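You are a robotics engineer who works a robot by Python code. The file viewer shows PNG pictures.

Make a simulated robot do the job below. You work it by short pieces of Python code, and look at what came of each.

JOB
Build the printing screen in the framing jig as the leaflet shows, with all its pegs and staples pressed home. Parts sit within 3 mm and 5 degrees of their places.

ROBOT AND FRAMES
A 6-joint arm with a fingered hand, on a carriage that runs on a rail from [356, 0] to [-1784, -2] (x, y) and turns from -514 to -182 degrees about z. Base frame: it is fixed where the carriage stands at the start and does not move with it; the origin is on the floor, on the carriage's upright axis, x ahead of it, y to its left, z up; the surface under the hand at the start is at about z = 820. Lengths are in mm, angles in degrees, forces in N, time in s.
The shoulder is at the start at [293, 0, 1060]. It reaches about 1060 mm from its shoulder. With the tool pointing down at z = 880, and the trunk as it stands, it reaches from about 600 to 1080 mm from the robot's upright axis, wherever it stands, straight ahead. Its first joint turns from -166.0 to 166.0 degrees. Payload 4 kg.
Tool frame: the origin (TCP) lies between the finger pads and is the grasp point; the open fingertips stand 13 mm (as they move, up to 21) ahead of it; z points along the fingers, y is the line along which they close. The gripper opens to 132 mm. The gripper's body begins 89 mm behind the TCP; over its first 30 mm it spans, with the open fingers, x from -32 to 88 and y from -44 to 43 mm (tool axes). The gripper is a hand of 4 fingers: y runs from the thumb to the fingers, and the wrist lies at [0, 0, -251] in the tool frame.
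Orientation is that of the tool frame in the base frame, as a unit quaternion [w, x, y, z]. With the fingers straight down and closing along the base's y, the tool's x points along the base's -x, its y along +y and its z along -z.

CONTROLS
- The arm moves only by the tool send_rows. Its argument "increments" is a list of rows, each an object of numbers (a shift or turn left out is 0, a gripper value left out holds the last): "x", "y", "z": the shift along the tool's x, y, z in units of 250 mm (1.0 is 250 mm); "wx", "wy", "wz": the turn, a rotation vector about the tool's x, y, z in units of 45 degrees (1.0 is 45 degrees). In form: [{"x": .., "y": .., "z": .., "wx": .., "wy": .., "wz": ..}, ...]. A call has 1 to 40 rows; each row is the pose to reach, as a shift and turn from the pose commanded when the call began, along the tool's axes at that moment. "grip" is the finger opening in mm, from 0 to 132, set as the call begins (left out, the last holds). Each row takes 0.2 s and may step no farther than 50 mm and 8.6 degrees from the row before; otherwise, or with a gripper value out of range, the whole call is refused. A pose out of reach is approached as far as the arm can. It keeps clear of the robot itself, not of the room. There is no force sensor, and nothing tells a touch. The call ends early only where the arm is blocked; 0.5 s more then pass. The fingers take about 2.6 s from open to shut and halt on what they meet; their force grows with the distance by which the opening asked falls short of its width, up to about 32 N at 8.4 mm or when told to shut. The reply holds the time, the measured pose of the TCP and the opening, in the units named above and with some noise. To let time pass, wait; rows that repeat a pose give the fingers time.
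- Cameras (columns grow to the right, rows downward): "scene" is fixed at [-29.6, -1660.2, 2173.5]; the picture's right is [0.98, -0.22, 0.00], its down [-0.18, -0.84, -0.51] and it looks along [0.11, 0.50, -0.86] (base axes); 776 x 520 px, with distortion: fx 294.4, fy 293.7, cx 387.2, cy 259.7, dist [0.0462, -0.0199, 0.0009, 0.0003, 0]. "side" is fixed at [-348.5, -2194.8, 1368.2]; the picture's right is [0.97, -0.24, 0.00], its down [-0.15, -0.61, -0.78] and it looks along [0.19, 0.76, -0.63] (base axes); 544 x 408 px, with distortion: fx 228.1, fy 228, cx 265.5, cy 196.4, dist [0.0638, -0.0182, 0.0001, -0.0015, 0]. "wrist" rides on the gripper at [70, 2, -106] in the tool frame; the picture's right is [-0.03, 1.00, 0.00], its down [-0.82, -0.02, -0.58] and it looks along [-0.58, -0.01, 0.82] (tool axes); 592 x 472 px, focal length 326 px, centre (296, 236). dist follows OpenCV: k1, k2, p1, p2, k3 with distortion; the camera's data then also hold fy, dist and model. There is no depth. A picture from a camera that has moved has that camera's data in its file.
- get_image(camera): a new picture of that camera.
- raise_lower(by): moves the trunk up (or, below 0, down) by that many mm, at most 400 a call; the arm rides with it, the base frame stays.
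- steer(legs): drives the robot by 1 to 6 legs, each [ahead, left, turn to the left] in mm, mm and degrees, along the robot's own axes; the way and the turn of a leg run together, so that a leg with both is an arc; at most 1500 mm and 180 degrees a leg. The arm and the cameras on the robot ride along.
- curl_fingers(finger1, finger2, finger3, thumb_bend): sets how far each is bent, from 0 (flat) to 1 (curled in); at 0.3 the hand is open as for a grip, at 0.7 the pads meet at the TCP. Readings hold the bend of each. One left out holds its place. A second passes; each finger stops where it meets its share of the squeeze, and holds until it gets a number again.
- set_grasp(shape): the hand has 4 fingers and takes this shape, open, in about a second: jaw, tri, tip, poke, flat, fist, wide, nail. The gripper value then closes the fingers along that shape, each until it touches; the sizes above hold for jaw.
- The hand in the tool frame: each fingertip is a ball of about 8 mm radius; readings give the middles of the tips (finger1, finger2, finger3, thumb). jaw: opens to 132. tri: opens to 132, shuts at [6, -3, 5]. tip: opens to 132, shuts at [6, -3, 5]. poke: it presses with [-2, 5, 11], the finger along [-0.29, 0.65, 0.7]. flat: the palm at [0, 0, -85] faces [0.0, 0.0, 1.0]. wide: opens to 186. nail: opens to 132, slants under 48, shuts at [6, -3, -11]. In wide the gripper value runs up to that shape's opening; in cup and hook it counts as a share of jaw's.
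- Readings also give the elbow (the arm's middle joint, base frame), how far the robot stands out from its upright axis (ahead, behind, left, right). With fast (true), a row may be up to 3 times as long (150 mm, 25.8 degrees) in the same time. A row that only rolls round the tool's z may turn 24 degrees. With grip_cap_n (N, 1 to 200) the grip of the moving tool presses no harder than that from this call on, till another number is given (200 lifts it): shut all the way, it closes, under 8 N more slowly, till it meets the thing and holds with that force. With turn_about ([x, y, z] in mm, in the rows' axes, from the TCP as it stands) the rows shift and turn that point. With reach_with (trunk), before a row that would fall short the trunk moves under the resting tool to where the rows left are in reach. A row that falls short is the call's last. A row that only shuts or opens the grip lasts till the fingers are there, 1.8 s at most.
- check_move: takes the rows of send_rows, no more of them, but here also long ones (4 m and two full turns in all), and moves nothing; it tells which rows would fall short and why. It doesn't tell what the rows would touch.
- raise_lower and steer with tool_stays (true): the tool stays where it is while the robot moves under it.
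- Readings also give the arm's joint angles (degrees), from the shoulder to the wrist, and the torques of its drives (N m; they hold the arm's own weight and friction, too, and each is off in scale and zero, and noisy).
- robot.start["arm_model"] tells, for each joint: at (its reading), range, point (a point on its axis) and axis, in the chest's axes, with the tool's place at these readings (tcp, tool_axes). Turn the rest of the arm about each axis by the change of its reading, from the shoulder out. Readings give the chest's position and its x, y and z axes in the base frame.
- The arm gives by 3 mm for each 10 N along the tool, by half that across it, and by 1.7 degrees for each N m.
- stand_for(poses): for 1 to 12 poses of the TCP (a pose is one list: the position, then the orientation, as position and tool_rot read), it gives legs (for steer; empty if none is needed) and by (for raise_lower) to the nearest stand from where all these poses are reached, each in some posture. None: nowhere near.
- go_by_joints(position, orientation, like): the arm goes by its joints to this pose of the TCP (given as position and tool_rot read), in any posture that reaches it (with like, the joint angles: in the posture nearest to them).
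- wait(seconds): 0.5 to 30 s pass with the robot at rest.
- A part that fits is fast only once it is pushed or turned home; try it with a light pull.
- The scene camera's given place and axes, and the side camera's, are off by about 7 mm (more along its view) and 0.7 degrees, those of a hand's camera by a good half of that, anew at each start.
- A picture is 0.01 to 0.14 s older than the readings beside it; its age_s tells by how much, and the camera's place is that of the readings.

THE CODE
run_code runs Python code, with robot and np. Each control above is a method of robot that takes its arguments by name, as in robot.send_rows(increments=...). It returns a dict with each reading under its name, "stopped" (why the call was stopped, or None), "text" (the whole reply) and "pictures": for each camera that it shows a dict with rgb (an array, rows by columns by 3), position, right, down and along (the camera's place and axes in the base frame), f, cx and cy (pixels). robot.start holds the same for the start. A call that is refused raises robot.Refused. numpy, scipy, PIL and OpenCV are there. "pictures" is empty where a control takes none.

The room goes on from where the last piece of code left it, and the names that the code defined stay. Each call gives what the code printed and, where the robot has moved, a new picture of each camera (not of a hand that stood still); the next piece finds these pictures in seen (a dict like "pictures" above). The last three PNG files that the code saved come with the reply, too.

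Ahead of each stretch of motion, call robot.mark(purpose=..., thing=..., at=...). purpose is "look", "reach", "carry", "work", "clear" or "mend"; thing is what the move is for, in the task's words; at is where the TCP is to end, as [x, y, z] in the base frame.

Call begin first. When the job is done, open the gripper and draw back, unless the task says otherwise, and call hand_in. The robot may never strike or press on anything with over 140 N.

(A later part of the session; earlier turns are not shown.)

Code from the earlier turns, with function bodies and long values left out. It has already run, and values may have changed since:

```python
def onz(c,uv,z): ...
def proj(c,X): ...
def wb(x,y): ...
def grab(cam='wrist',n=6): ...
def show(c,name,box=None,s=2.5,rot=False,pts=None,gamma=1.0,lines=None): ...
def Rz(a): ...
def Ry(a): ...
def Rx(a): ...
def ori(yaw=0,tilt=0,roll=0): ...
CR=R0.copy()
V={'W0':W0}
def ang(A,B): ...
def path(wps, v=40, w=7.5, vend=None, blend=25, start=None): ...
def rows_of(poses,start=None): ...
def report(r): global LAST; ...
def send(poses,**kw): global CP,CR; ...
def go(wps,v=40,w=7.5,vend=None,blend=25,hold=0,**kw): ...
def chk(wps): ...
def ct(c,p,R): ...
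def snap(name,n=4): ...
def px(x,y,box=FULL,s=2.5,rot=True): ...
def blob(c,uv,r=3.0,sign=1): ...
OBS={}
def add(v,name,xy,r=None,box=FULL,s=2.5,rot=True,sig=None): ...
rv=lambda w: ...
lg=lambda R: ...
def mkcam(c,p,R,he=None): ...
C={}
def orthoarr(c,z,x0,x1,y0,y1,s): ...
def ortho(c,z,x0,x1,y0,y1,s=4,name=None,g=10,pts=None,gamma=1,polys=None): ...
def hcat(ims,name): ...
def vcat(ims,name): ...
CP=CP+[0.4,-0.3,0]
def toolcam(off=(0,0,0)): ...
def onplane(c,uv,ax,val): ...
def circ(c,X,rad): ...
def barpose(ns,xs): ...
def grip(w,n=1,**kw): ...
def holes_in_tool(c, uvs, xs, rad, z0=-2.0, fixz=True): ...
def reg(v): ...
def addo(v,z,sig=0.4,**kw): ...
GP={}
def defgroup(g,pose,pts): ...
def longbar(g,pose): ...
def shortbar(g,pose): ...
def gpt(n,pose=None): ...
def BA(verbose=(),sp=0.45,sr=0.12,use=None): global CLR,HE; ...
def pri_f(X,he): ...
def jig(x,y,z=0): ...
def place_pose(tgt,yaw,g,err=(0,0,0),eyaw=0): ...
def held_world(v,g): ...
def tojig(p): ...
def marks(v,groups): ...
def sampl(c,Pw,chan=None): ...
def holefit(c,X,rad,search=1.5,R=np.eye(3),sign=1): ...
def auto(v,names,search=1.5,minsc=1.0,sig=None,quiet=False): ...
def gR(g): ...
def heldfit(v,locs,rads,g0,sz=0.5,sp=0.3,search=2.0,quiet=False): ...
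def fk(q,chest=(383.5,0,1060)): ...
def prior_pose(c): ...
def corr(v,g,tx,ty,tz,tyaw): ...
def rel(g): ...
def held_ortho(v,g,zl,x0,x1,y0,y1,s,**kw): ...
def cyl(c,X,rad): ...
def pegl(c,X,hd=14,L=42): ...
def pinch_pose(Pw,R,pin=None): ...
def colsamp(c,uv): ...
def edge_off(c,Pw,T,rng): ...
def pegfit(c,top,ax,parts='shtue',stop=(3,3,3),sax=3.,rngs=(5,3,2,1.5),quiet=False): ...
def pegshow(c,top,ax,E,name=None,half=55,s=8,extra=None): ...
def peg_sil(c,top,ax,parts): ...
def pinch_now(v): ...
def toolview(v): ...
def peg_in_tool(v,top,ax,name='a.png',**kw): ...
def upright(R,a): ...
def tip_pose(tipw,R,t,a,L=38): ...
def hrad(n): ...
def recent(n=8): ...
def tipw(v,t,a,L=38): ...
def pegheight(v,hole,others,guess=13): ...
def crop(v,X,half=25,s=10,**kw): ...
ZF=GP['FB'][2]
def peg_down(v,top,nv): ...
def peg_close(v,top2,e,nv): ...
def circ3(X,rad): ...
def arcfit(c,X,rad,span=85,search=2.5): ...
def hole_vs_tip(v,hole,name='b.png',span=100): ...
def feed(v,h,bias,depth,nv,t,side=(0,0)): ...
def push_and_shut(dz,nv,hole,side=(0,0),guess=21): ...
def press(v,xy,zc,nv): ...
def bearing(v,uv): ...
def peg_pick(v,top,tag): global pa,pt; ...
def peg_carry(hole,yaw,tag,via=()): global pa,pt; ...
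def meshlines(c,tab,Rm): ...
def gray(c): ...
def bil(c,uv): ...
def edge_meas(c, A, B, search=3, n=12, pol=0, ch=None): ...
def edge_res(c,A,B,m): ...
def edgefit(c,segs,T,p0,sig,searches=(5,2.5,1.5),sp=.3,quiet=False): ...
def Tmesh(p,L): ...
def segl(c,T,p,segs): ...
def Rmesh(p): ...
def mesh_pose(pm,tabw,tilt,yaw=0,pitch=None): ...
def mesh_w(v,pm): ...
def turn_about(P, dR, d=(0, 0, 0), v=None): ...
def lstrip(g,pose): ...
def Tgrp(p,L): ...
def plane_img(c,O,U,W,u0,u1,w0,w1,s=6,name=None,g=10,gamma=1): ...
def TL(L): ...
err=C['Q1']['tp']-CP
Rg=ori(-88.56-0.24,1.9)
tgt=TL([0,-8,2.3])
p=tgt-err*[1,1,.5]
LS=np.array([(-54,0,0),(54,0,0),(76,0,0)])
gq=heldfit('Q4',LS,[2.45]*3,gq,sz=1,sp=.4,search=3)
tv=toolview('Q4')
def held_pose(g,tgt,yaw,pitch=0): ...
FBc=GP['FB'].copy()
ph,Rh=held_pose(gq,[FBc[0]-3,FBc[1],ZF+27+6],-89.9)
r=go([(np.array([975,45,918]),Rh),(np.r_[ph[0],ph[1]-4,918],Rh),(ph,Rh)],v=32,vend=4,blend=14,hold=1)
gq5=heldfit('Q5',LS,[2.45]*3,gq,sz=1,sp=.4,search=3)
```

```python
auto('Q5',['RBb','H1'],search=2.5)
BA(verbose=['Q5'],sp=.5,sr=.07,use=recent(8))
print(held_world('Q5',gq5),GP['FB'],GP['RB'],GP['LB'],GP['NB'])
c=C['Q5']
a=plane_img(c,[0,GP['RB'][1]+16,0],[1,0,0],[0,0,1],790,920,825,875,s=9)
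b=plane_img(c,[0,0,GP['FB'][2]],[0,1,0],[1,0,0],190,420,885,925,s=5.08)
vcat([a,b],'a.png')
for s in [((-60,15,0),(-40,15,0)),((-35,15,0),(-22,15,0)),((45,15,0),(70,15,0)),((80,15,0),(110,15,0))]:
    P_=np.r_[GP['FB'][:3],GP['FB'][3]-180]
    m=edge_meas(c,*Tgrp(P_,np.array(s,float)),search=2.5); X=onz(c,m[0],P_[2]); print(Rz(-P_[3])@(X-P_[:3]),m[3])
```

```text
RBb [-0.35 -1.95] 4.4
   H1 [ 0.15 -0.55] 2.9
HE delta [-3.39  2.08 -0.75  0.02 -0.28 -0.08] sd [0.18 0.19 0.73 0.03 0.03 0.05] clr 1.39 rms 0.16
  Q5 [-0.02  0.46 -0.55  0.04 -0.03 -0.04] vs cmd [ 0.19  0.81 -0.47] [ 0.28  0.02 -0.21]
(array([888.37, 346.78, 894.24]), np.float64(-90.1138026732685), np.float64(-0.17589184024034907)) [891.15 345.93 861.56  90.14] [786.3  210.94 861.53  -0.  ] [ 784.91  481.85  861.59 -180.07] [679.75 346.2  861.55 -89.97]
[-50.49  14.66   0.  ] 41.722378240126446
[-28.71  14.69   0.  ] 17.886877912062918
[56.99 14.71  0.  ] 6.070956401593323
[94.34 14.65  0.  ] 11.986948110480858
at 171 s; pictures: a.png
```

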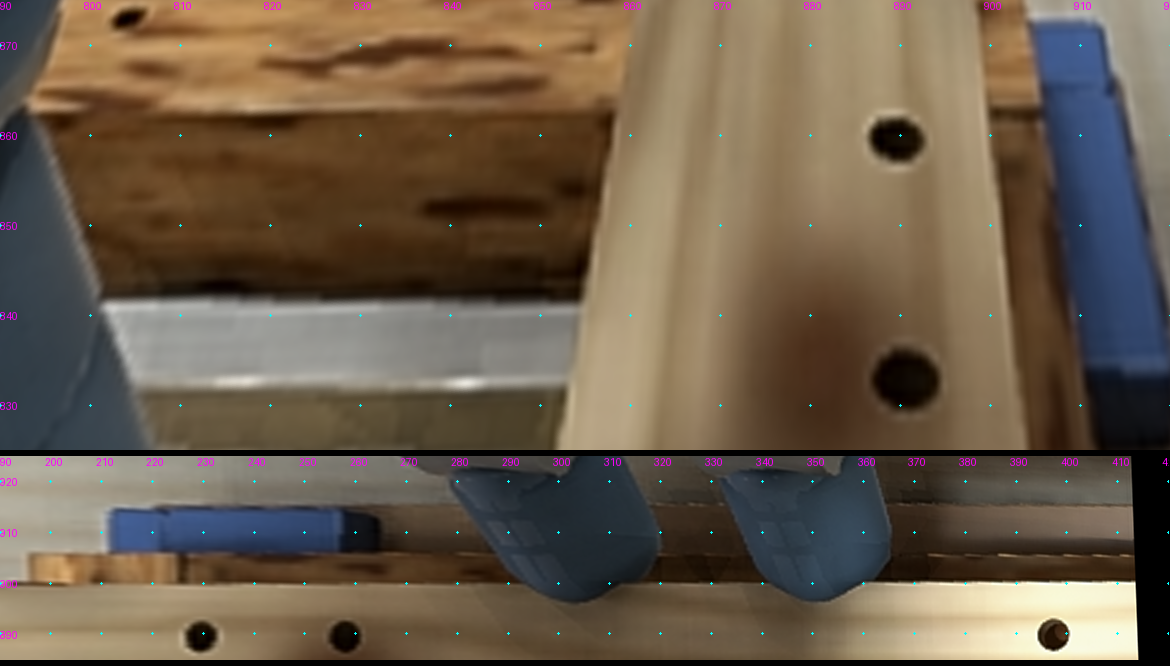

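```python
hw=held_world('Q5',gq5)[0]
p1,R1=turn_about(hw,Rz(0.25),(2.0,-0.8,-4),'Q5')
r=go([(p1,R1),(p1+[0.1,0,-18],R1)],v=7,vend=2.5,blend=2,hold=1)
snap('Q6',4);reg('Q6')
gq6=heldfit('Q6',LS,[2.45]*3,gq5,sz=1,sp=.4,search=2)
auto('Q6',['RBb','H1'],search=2.5)
BA(verbose=['Q6'],sp=.5,sr=.07,use=recent(8))
print(held_world('Q6',gq6))
c=C['Q6']
def bar_edge(c,P_,segs,search=2.5):
    for s in segs:
        m=edge_meas(c,*Tgrp(P_,np.array(s,float)),search=search); X=onz(c,m[0],P_[2]); print(Rz(-P_[3])@(X-P_[:3]),'%.0f'%m[3])
OE=[((-60,15,0),(-40,15,0)),((-35,15,0),(-22,15,0)),((45,15,0),(70,15,0)),((80,15,0),(110,15,0))]
bar_edge(c,np.r_[GP['FB'][:3],GP['FB'][3]-180],OE)
show(c,'a.png',s=2.2,rot=True,pts=marks('Q6',['FB','NB','RB','LB','rack']))
X=gpt('FBc');ortho(c,GP['FB'][2],X[0]-7,X[0]+7,X[1]-7,X[1]+7,s=50,name='b.png',g=2,gamma=.6,pts=[X])
```

```text
t 172.5 cmd [880.42 345.02 876.65] meas-cmd [ 0.08 -0.12 -1.85] rot [0.22 0.   0.13] grip 27.1 stopped None
  joints [-34.9, 40.2, 0.0, 93.2, 0.0, 46.6, 35.0] torq [-0.51, -26.87, -1.18, -7.6, -0.18, -0.1, 0.06]
Q6 cam in cmd tool [  71.67    0.61 -106.43] [-0.01  0.24 -0.01]
Q6 held xyz,yaw,pitch [ 0.25  9.64  4.08 -0.43  0.2 ] res [ 0.    0.   -0.05 -0.02  0.04  0.03] score [5.64 3.24 4.37]
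   RBb [ 0.1 -2.2] 0.8
   H1 [-0.8   0.45] 3.0
HE delta [-3.43  2.12 -0.8   0.02 -0.27 -0.09] sd [0.17 0.19 0.75 0.03 0.03 0.05] clr 1.38 rms 0.16
  Q6 [ 0.42 -0.29  0.28  0.   -0.02 -0.02] vs cmd [-0.01  0.77 -0.08] [ 0.24 -0.01  0.07]
(array([890.06, 346.02, 872.49]), np.float64(-89.71347826944996), np.float64(-0.21641640699287654))
[-50.6   14.37   0.  ] 81
[-28.76  14.45   0.  ] 28
[56.91 14.55  0.  ] 11
[94.26 14.55  0.  ] 21
at 173 s; pictures: scene, wrist, side, a.png, b.png
```

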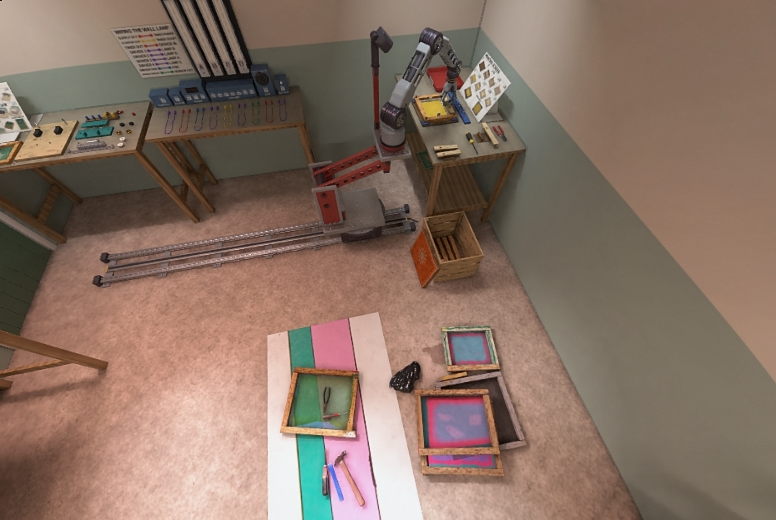

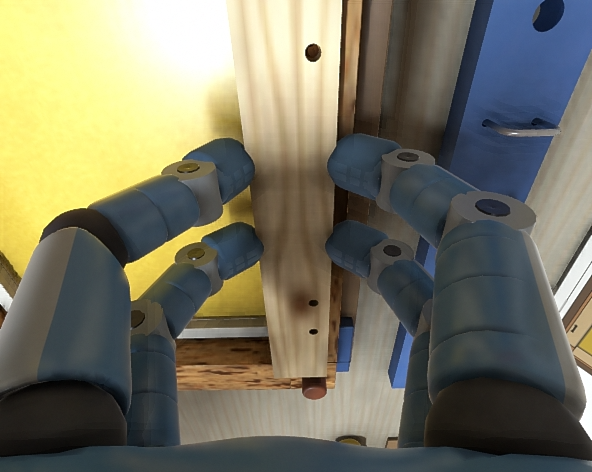

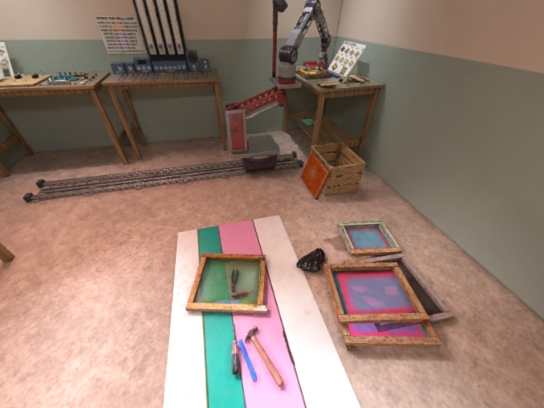

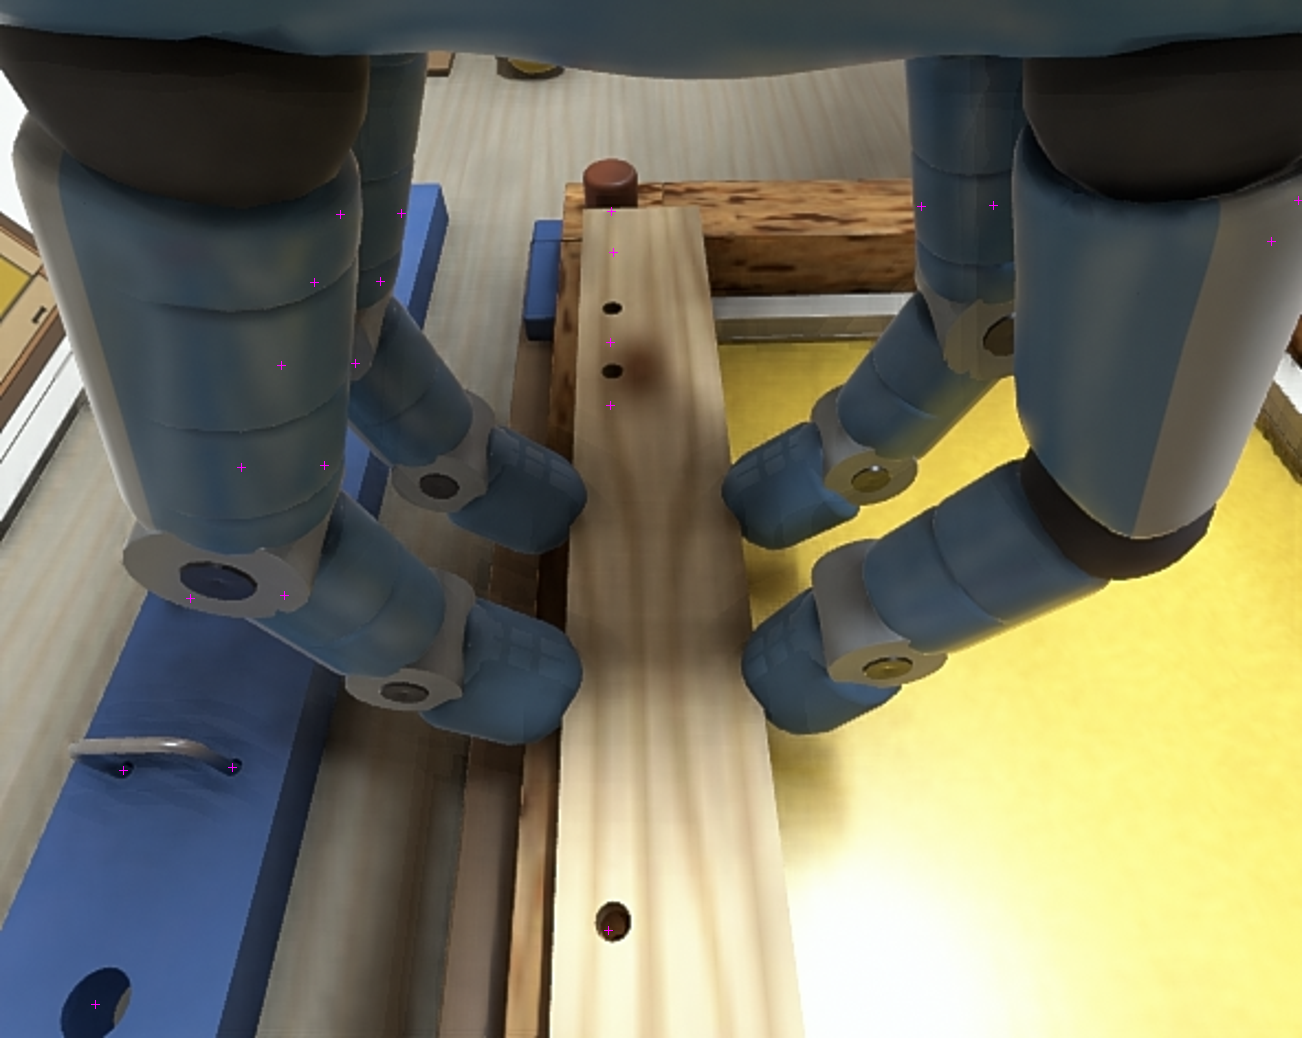

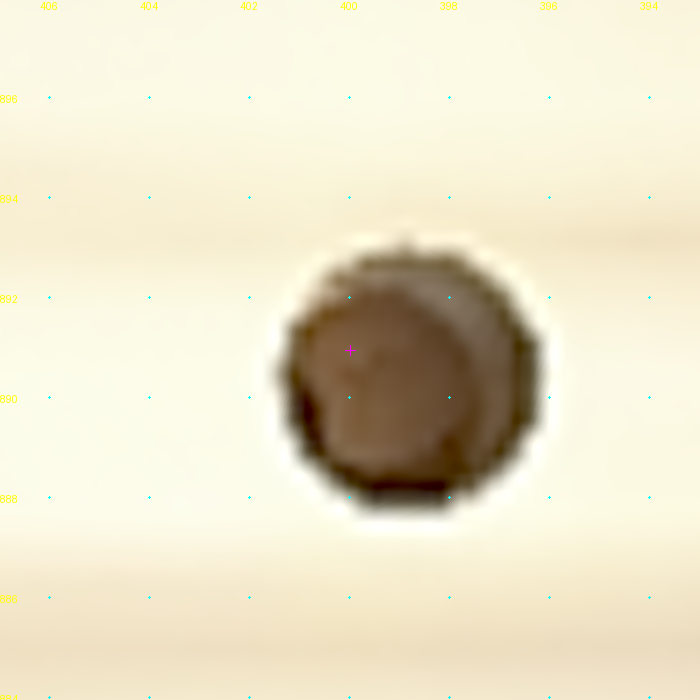

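```python
r=go([(CP+[0.9,0,-2.1],None)],v=2,vend=1.5,hold=1); print(r['fingertips'])
robot.mark(purpose='clear',thing='long strip',at=[881,345,910])
grip(38.5,3)
snap('Q7',4);reg('Q7')
gq7=heldfit('Q7',LS,[2.45]*3,gq6,sz=1,sp=.4,search=2.5)
auto('Q7',['H1'],search=2.5)
BA(verbose=['Q7'],sp=.5,sr=.07,use=recent(8))
print(held_world('Q7',gq7))
c=C['Q7']
bar_edge(c,np.r_[GP['FB'][:3],GP['FB'][3]-180],OE)
show(c,'a.png',s=2.2,rot=True,pts=marks('Q7',['FB','NB','RB','LB','rack']))
X=gpt('FBc');ortho(c,GP['FB'][2],X[0]-7,X[0]+7,X[1]-7,X[1]+7,s=50,name='b.png',g=2,gamma=.6,pts=[X])
```

```text
t 173.2 cmd [881.32 345.02 874.55] meas-cmd [0.88 0.28 1.15] rot [0.22 0.   0.13] grip 27.1 stopped None
  joints [-34.8, 40.3, 0.0, 93.2, 0.0, 46.4, 35.0] torq [-0.49, -24.96, -1.51, -6.69, -0.2, -0.02, 0.02]
[[18.1, 21.9, 5.0], [-18.4, 22.1, 3.8], [-18.3, -18.8, 5.5], [17.4, -19.8, 5.0]]
t 174.8 cmd [881.32 345.02 874.55] meas-cmd [-0.12  0.08  0.15] rot [0.22 0.   0.13] grip 38.3 stopped None
  joints [-34.9, 40.4, 0.0, 93.2, 0.0, 46.4, 35.0] torq [-0.2, -26.55, -1.05, -8.1, -0.17, 0.04, 0.02]
  tips [[18.2, 27.0, 5.3], [-17.7, 27.4, 5.7], [-18.1, -26.6, 4.4], [18.5, -27.2, 4.4]] [0.58, 0.58, 0.59, 0.58]
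Q7 cam in cmd tool [  70.78    2.61 -106.82] [ 0.06  0.23 -0.05]
Q7 held xyz,yaw,pitch [ 0.51  8.38  3.77 -0.95  0.05] res [ 0.    0.   -0.05  0.03  0.04 -0.04] score [5.62 3.4  4.39]
   H1 [0.55 0.15] 2.9
HE delta [-3.44  2.06 -0.83  0.01 -0.28 -0.09] sd [0.17 0.19 0.77 0.04 0.03 0.05] clr 1.40 rms 0.16
  Q7 [-0.27 -0.13 -0.17 -0.01  0.01  0.  ] vs cmd [-0.37  0.74  0.27] [0.23 0.04 0.1 ]
(array([889.33, 346.26, 871.04]), np.float64(-89.15981112402187), np.float64(-0.06109536298404172))
[-50.6   14.43   0.  ] 85
[-28.76  14.48   0.  ] 34
[56.92 14.65  0.  ] 16
[94.28 14.73  0.  ] 21
at 175 s; pictures: scene, wrist, side, a.png, b.png
```

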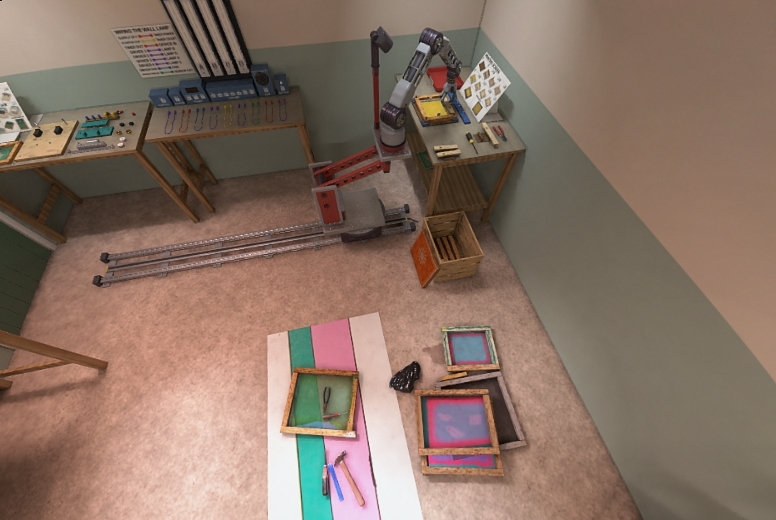

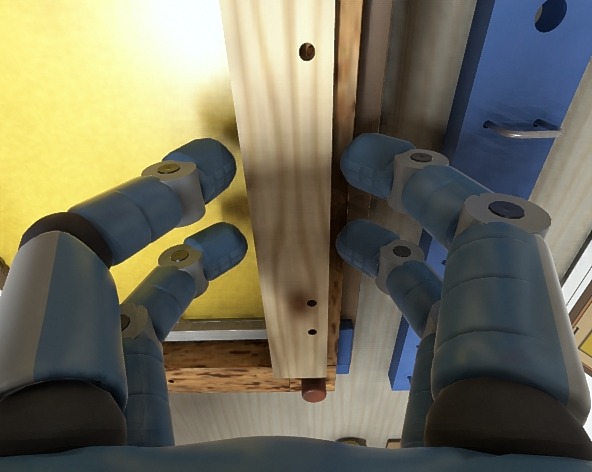

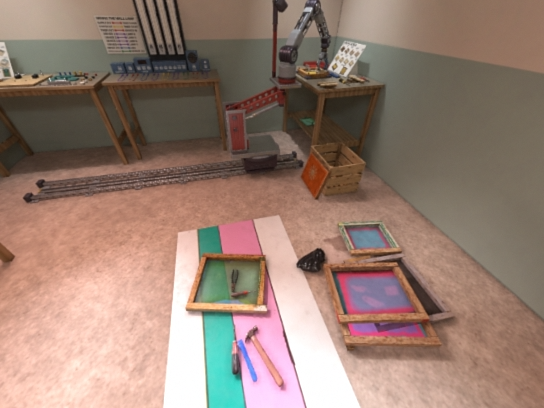

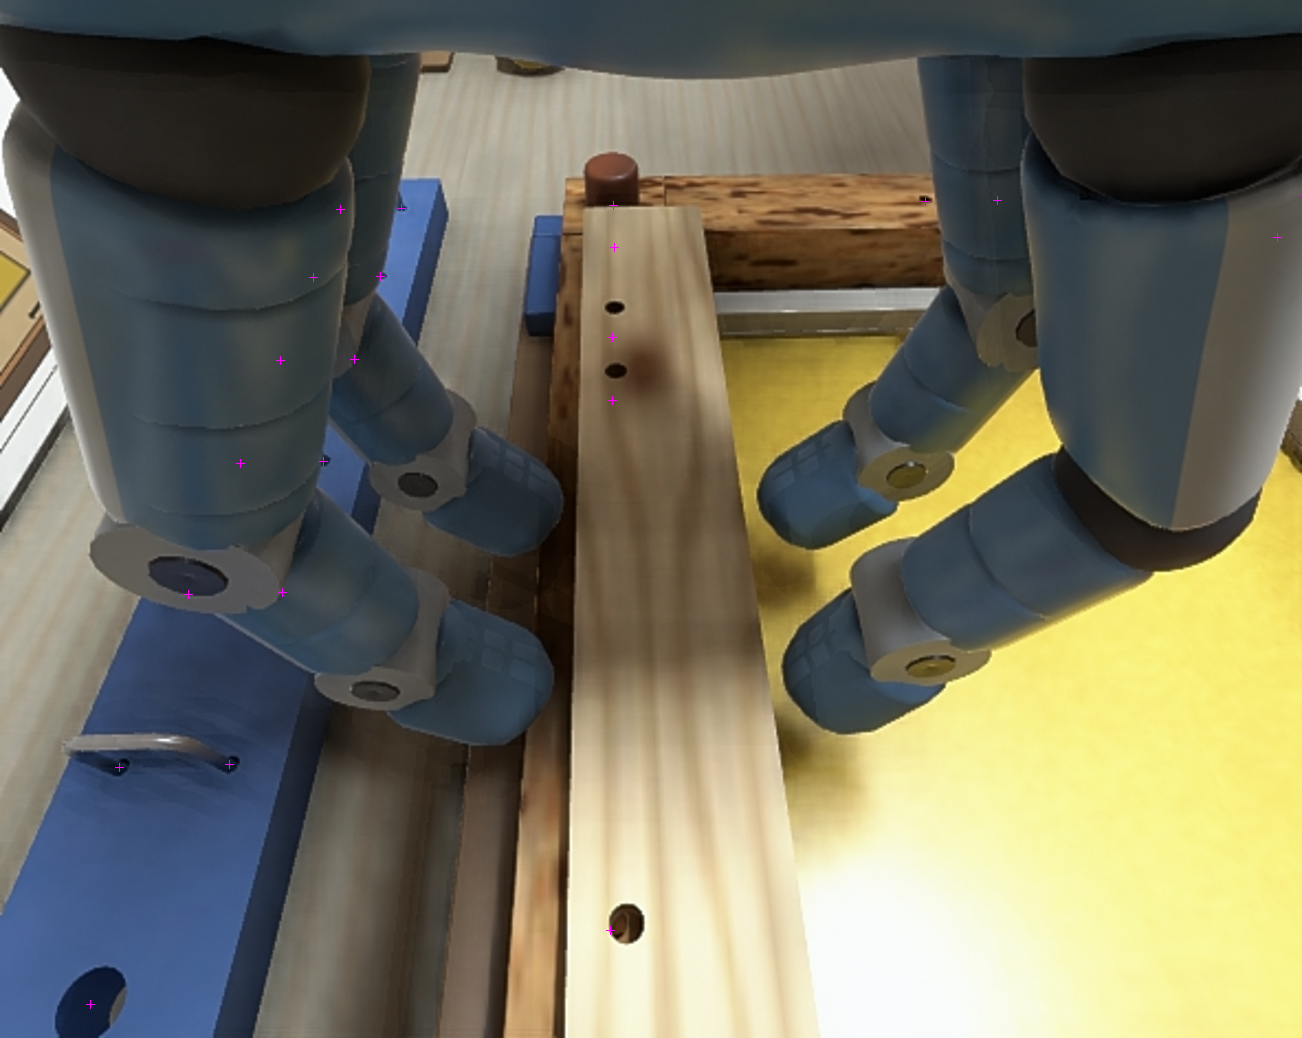

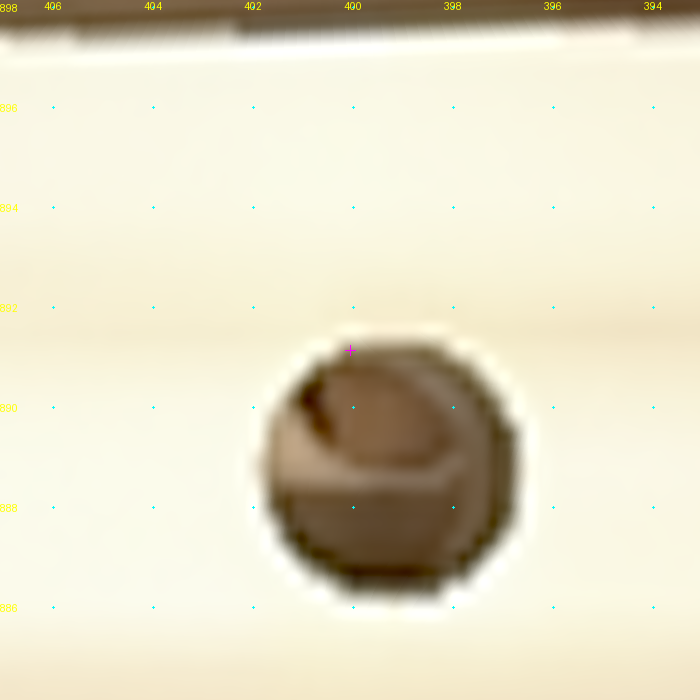

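```python
robot.mark(purpose='mend',thing='long strip',at=[883,344,874.5])
grip(28,3,grip_cap_n=8)
hw=held_world('Q7',gq7)[0]
p1,R1=turn_about(hw,Rz(-0.6),(1.5,-1.0,0.2),'Q7')
r=go([(p1,R1)],v=1.5,w=.6,vend=1.5,hold=1); print(r['fingertips'])
def strip_check(v,g0,bar,flip,segs=OE,hole=None,feat=['H1'],LS_=LS):
    snap(v,4);reg(v)
    g=heldfit(v,LS_,[2.45]*len(LS_),g0,sz=1,sp=.4,search=2.5)
    auto(v,feat,search=2.5,minsc=2); BA(verbose=[v],sp=.5,sr=.07,use=recent(8))
    print('strip',held_world(v,g),'bar',GP[bar]); c=C[v]
    bar_edge(c,np.r_[GP[bar][:3],GP[bar][3]-flip],segs)
    show(c,'a.png',s=2.2,rot=True,pts=marks(v,['FB','NB','RB','LB','rack']))
    if hole: X=gpt(hole);ortho(c,GP[bar][2],X[0]-6,X[0]+6,X[1]-6,X[1]+6,s=40,name='b.png',g=2,gamma=.6,pts=[X])
    return g
gq8=strip_check('Q8',gq7,'FB',180,hole='FBc',feat=['H1','RBb'])
```

```text
t 176.2 cmd [881.32 345.02 874.55] meas-cmd [0.88 0.38 0.65] rot [ 0.14 -0.24  0.05] grip 31.7 stopped None
  joints [-34.9, 40.4, 0.0, 93.3, -0.2, 46.2, 35.1] torq [-0.96, -25.84, -1.01, -6.36, 0.12, 0.55, 0.04]
  tips [[17.7, 22.7, 4.2], [-17.9, 24.8, 4.5], [-18.1, -20.7, 3.7], [17.9, -20.8, 3.7]] [0.61, 0.61, 0.62, 0.61]
t 176.9 cmd [882.82 344.11 874.75] meas-cmd [-0.12  1.39  0.65] rot [0.38 0.16 0.33] grip 31.7 stopped None
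  joints [-34.7, 40.5, 0.0, 92.9, 0.2, 46.6, 35.1] torq [0.69, -25.75, -1.01, -7.9, -0.12, 0.05, 0.04]
[[17.5, 23.3, 5.1], [-17.9, 24.8, 4.5], [-18.1, -20.7, 3.7], [17.8, -23.0, 3.9]]
Q8 cam in cmd tool [  71.98   -0.04 -107.23] [ 0.2   0.41 -0.32]
Q8 held xyz,yaw,pitch [ 0.36  8.46  3.76 -0.82 -0.01] res [-0.   -0.    0.    0.03 -0.   -0.03] score [5.38 3.23 4.18]
   H1 [0.25 0.1 ] 2.8
   RBb [-1.55 -2.8 ] 0.7
HE delta [-3.44  2.05 -0.86  0.01 -0.28 -0.09] sd [0.16 0.19 0.77 0.04 0.03 0.05] clr 1.41 rms 0.16
  Q8 [-0.14 -0.09 -0.09 -0.    0.   -0.  ] vs cmd [-1.    1.87  0.73] [0.39 0.16 0.31]
strip (array([890.27, 346.28, 871.69]), np.float64(-89.68451076980242), np.float64(-0.15672931934640869)) bar [891.27 346.07 861.63  90.12]
[-50.46  15.9    0.  ] 15
[-28.8   13.95   0.  ] 2
[56.78 13.49  0.  ] 12
[94.11 13.42  0.  ] 18
at 177 s; pictures: scene, wrist, side, a.png, b.png
```

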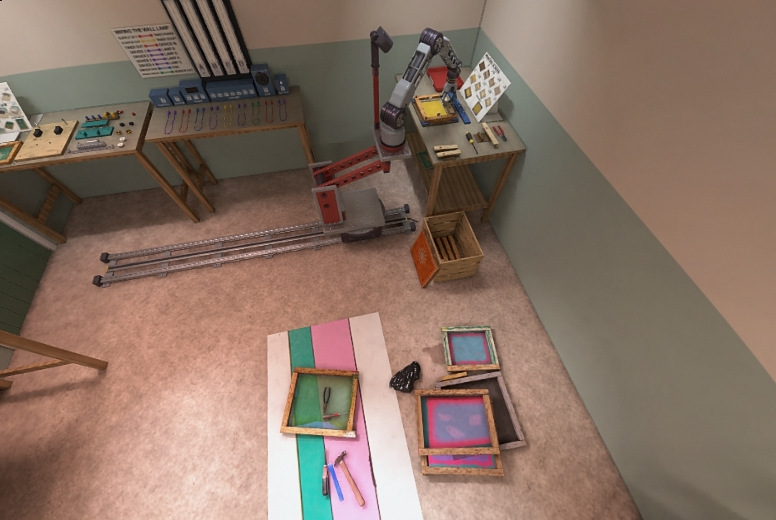

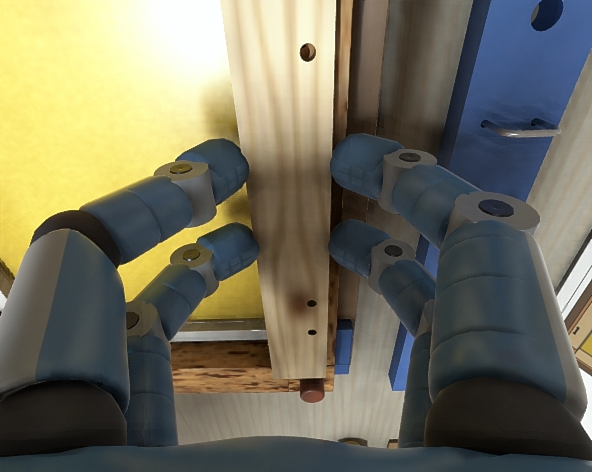

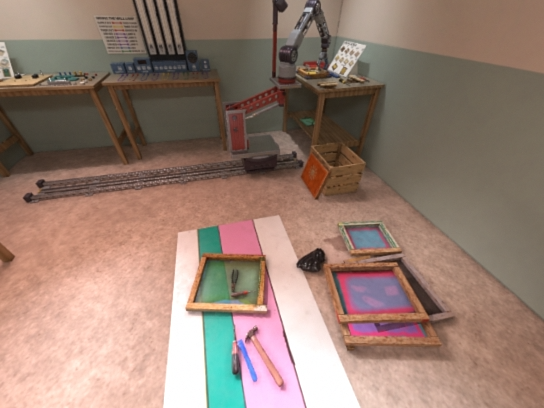

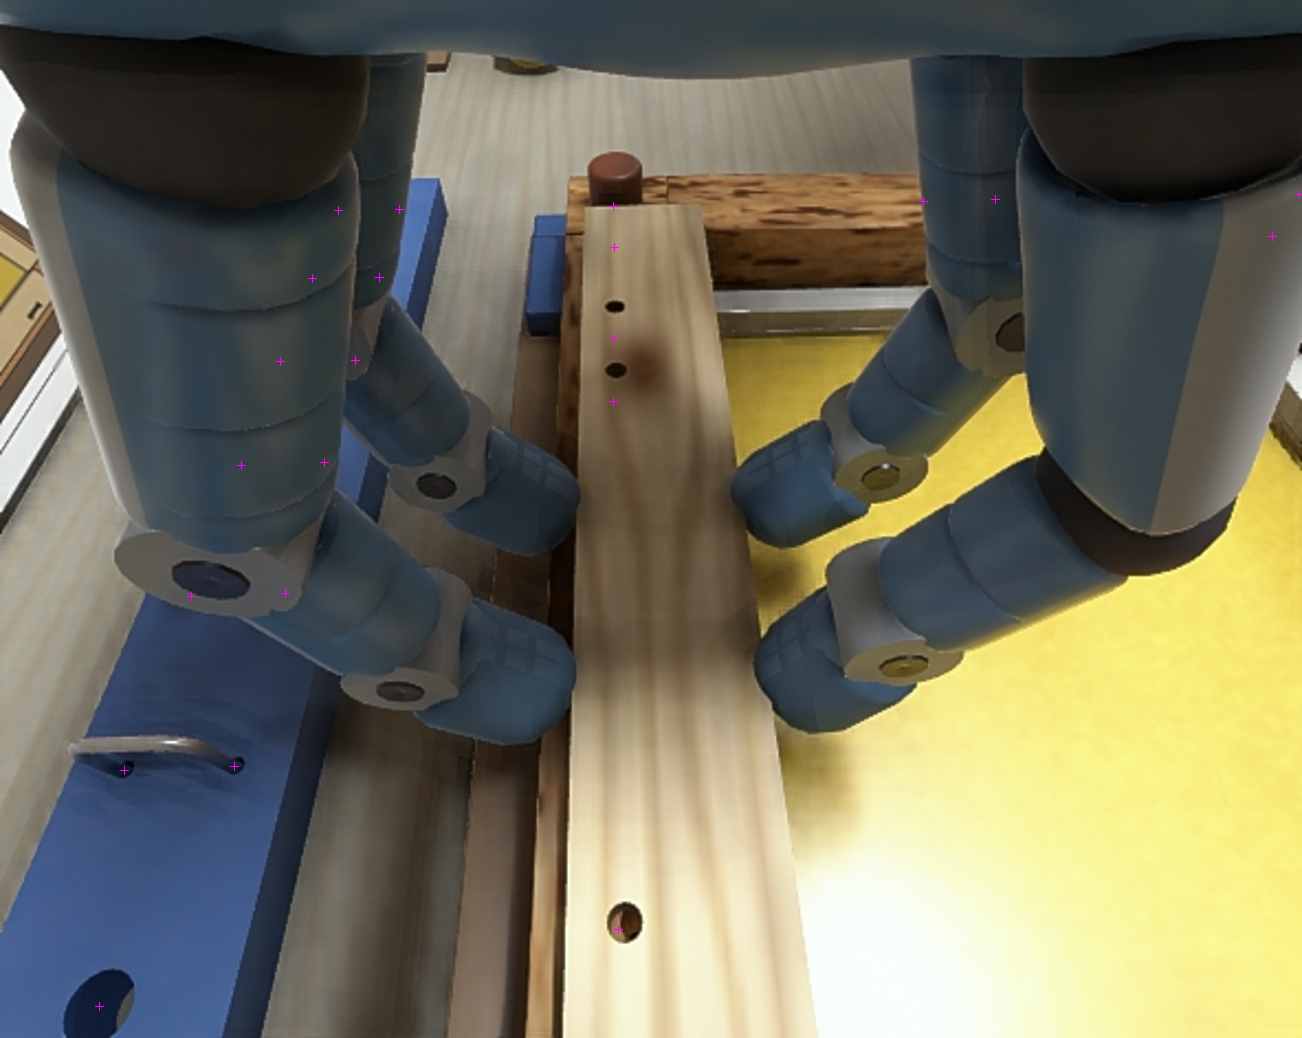

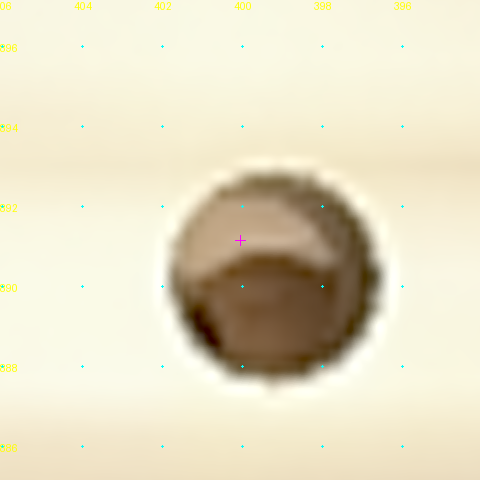

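```python
r=go([(CP+[-0.9,-1.1,0.5],None)],v=1.5,w=.6,vend=1.5,hold=1); print(r['fingertips'])
robot.mark(purpose='clear',thing='long strip',at=[881,345,910])
grip(38.5,3)
gq9=strip_check('Q9',gq8,'FB',180,hole='FBc',feat=['H1','RBb'],segs=[tuple((a,14,0) for a,_,_ in s) for s in OE])
```

```text
t 177.6 cmd [881.92 343.01 875.25] meas-cmd [0.78 1.99 0.15] rot [ 0.38 -0.    0.33] grip 31.7 stopped None
  joints [-34.7, 40.5, 0.0, 93.0, 0.3, 46.5, 35.0] torq [1.21, -26.16, -1.13, -6.91, -0.3, 0.33, 0.11]
[[17.5, 23.3, 5.1], [-17.9, 24.8, 4.5], [-18.1, -20.7, 3.7], [17.8, -23.0, 3.9]]
t 179.1 cmd [881.92 343.01 875.25] meas-cmd [-0.22  1.39  0.55] rot [0.3  0.24 0.33] grip 39.9 stopped None
  joints [-34.6, 40.5, 0.0, 93.0, 0.3, 46.7, 35.0] torq [-0.01, -26.35, -1.31, -7.64, -0.17, -0.03, 0.01]
  tips [[18.1, 27.3, 5.2], [-18.2, 26.8, 5.4], [-18.7, -27.2, 5.0], [17.9, -26.9, 4.8]] [0.59, 0.59, 0.59, 0.58]
Q9 cam in cmd tool [  70.41    1.68 -107.42] [ 0.35  0.34 -0.2 ]
Q9 held xyz,yaw,pitch [ 0.5   8.39  3.82 -0.9  -0.07] res [-0.   -0.    0.    0.04 -0.   -0.03] score [5.3  3.37 4.38]
   H1 [ 0.   -0.55] 2.5
   RBb [-1.95 -2.8 ] 4.3
HE delta [-3.39  2.09 -0.77 -0.01 -0.28 -0.06] sd [0.17 0.2  0.77 0.04 0.03 0.05] clr 1.38 rms 0.16
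  Q9 [ 0.57  0.35 -1.06  0.04 -0.03  0.03] vs cmd [ 0.25  1.66 -0.55] [0.37 0.28 0.28]
strip (array([890.55, 345.1 , 870.84]), np.float64(-89.63427564420373), np.float64(-0.07735366574004342)) bar [891.25 346.05 861.64  90.07]
[-50.61  13.21   0.  ] 74
[-28.77  13.34   0.  ] 41
[56.94 13.81  0.  ] 15
[94.32 14.01  0.  ] 19
at 179 s; pictures: scene, wrist, side, a.png, b.png
```

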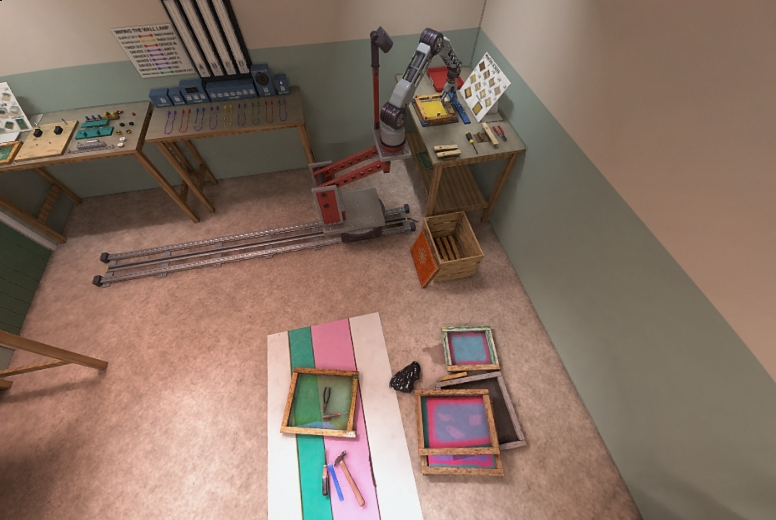

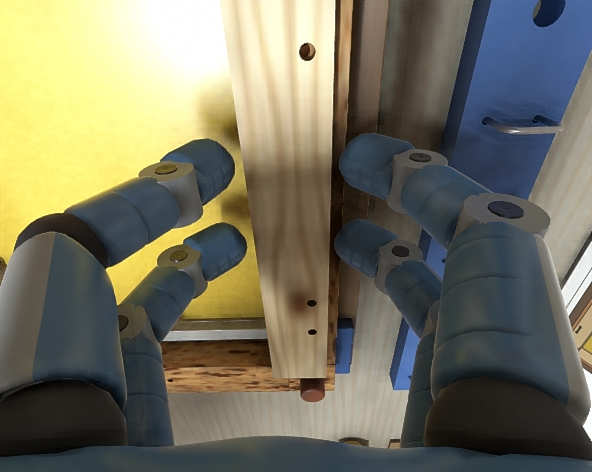

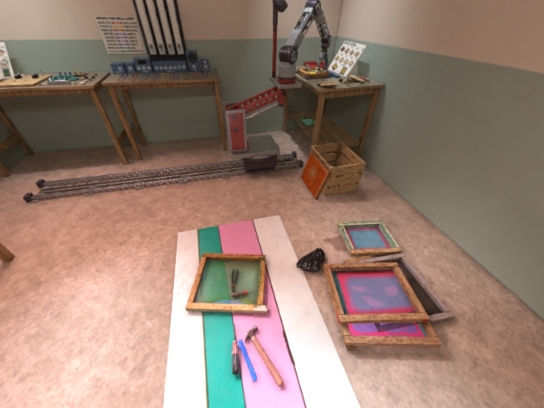

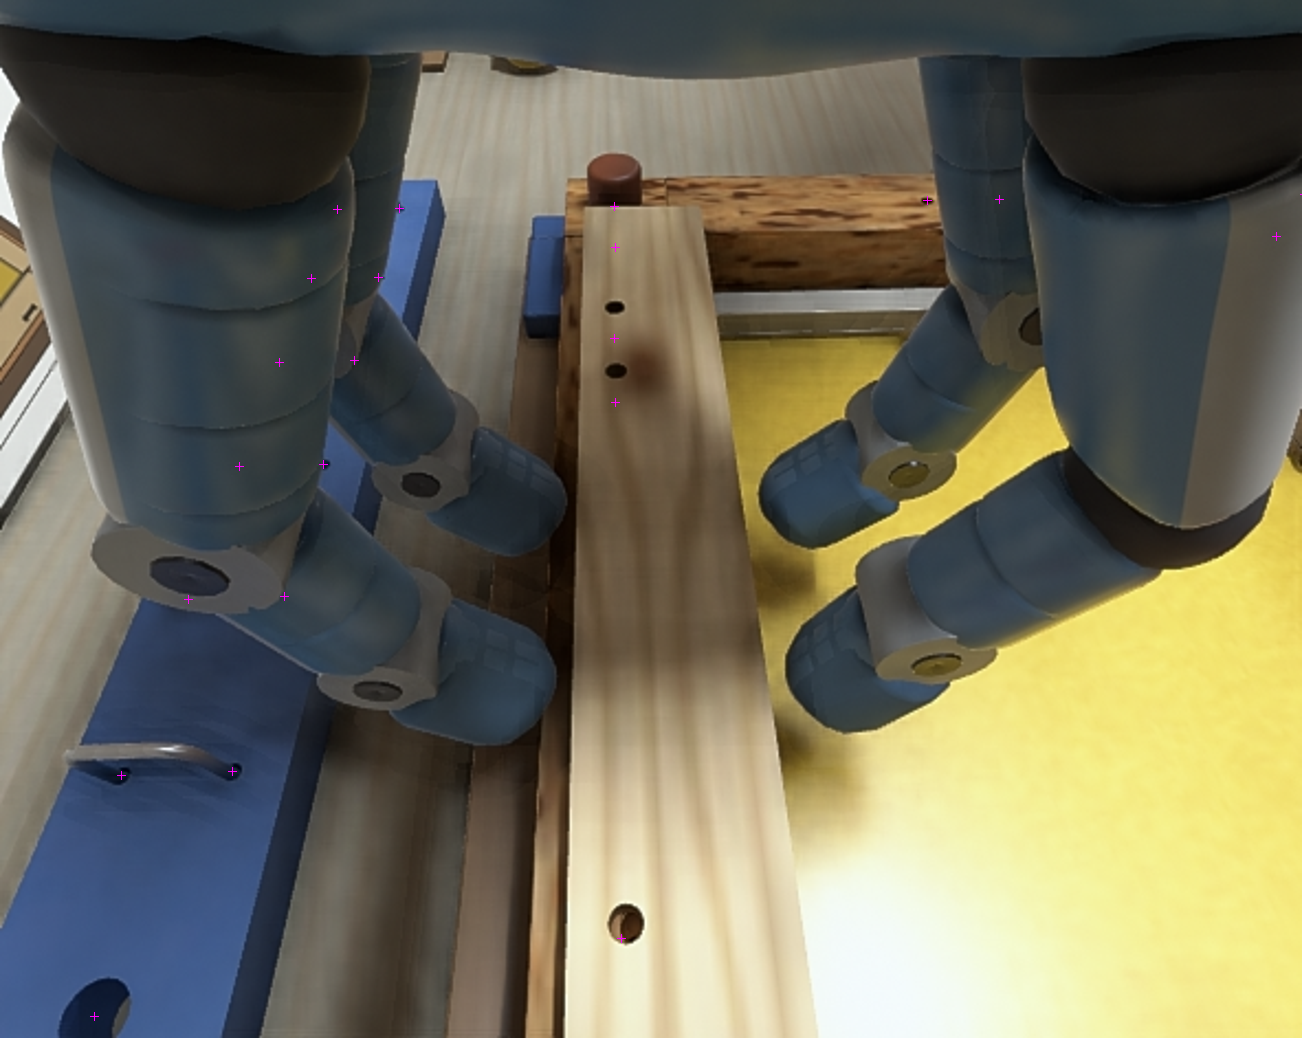

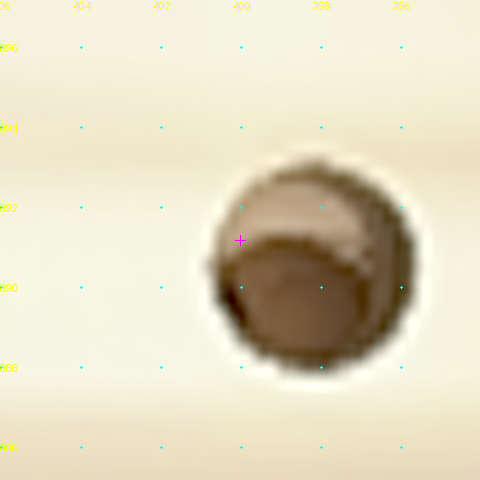

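```python
for k in [k for k in OBS if k[0] in('Q8','Q9') and k[1]=='RBb']: del OBS[k]
L2c_=np.array([1066.4,-24.1,851.4])
ps=path([(CP+[0,0,42],CR),(np.array([1074.5,-20,915]),ori(-89.9)),(np.array([1074.5,-25,872]),ori(-89.9))],v=42,vend=4,blend=18)
print(robot.check_move(increments=rows_of(ps))['text'])
send(ps[:2])
robot.mark(purpose='reach',thing='long strip',at=[1074.5,-24,855.5])
send(ps[2:]+[ps[-1]])
snap('R1',4);reg('R1')
g=heldfit('R1',LS,[2.45]*3,np.r_[0,-8,20.5,0,0],sz=1,sp=.4,search=3); gr1=g
def strip_show(v,g,sgn,half=119,x0=-60,name='a.png',L=None):
    tv=toolview(v); L=LS if L is None else L
    show(tv,name,s=2.2,rot=True,pts=proj(tv,g[:3]+L@gR(g).T),lines=[proj(tv,g[:3]+np.array([(x0,8*sgn,0),(half,8*sgn,0),(half,-24*sgn,0),(x0,-24*sgn,0)])@gR(g).T)])
strip_show('R1',g,-1); print(held_world('R1',g))
```

```text
every row is in reach
fingertips at the last pose, as now bent (base frame): [[1101.0, -6.0, 866.0], [1101.0, -42.0, 866.0], [1047.0, -42.0, 866.0], [1047.0, -6.0, 866.0]]
t 180.0 cmd [886.69 334.03 916.02] meas-cmd [-1.09  1.77  0.08] rot [0.3  0.24 0.3 ] grip 40.4 stopped None
  joints [-33.6, 37.0, 0.0, 92.2, 0.3, 50.9, 34.0] torq [-0.59, -25.3, -1.69, -8.45, -0.26, 0.06, 0.09]
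t 183.0 cmd [1074.5  -25.   872. ] meas-cmd [-0.3  0.7 -0.4] rot [ 0.16  0.   -0.26] grip 40.4 stopped None
  joints [2.0, 50.9, 0.0, 72.5, 0.2, 56.6, -2.0] torq [0.69, -29.96, -1.04, -8.68, -0.23, -0.09, 0.03]
R1 cam in cmd tool [  69.6     1.62 -105.  ] [-0.05  0.21  0.17]
R1 held xyz,yaw,pitch [-0.08 -8.66 19.45 -0.11 -0.27] res [-0.    0.01  0.01  0.01 -0.01 -0.04] score [3.15 3.52 4.01]
(array([1065.32,  -24.19,  851.81]), np.float64(-89.99665213594517), np.float64(0.08006011966206744))
at 183 s; pictures: scene, wrist, side, a.png
```

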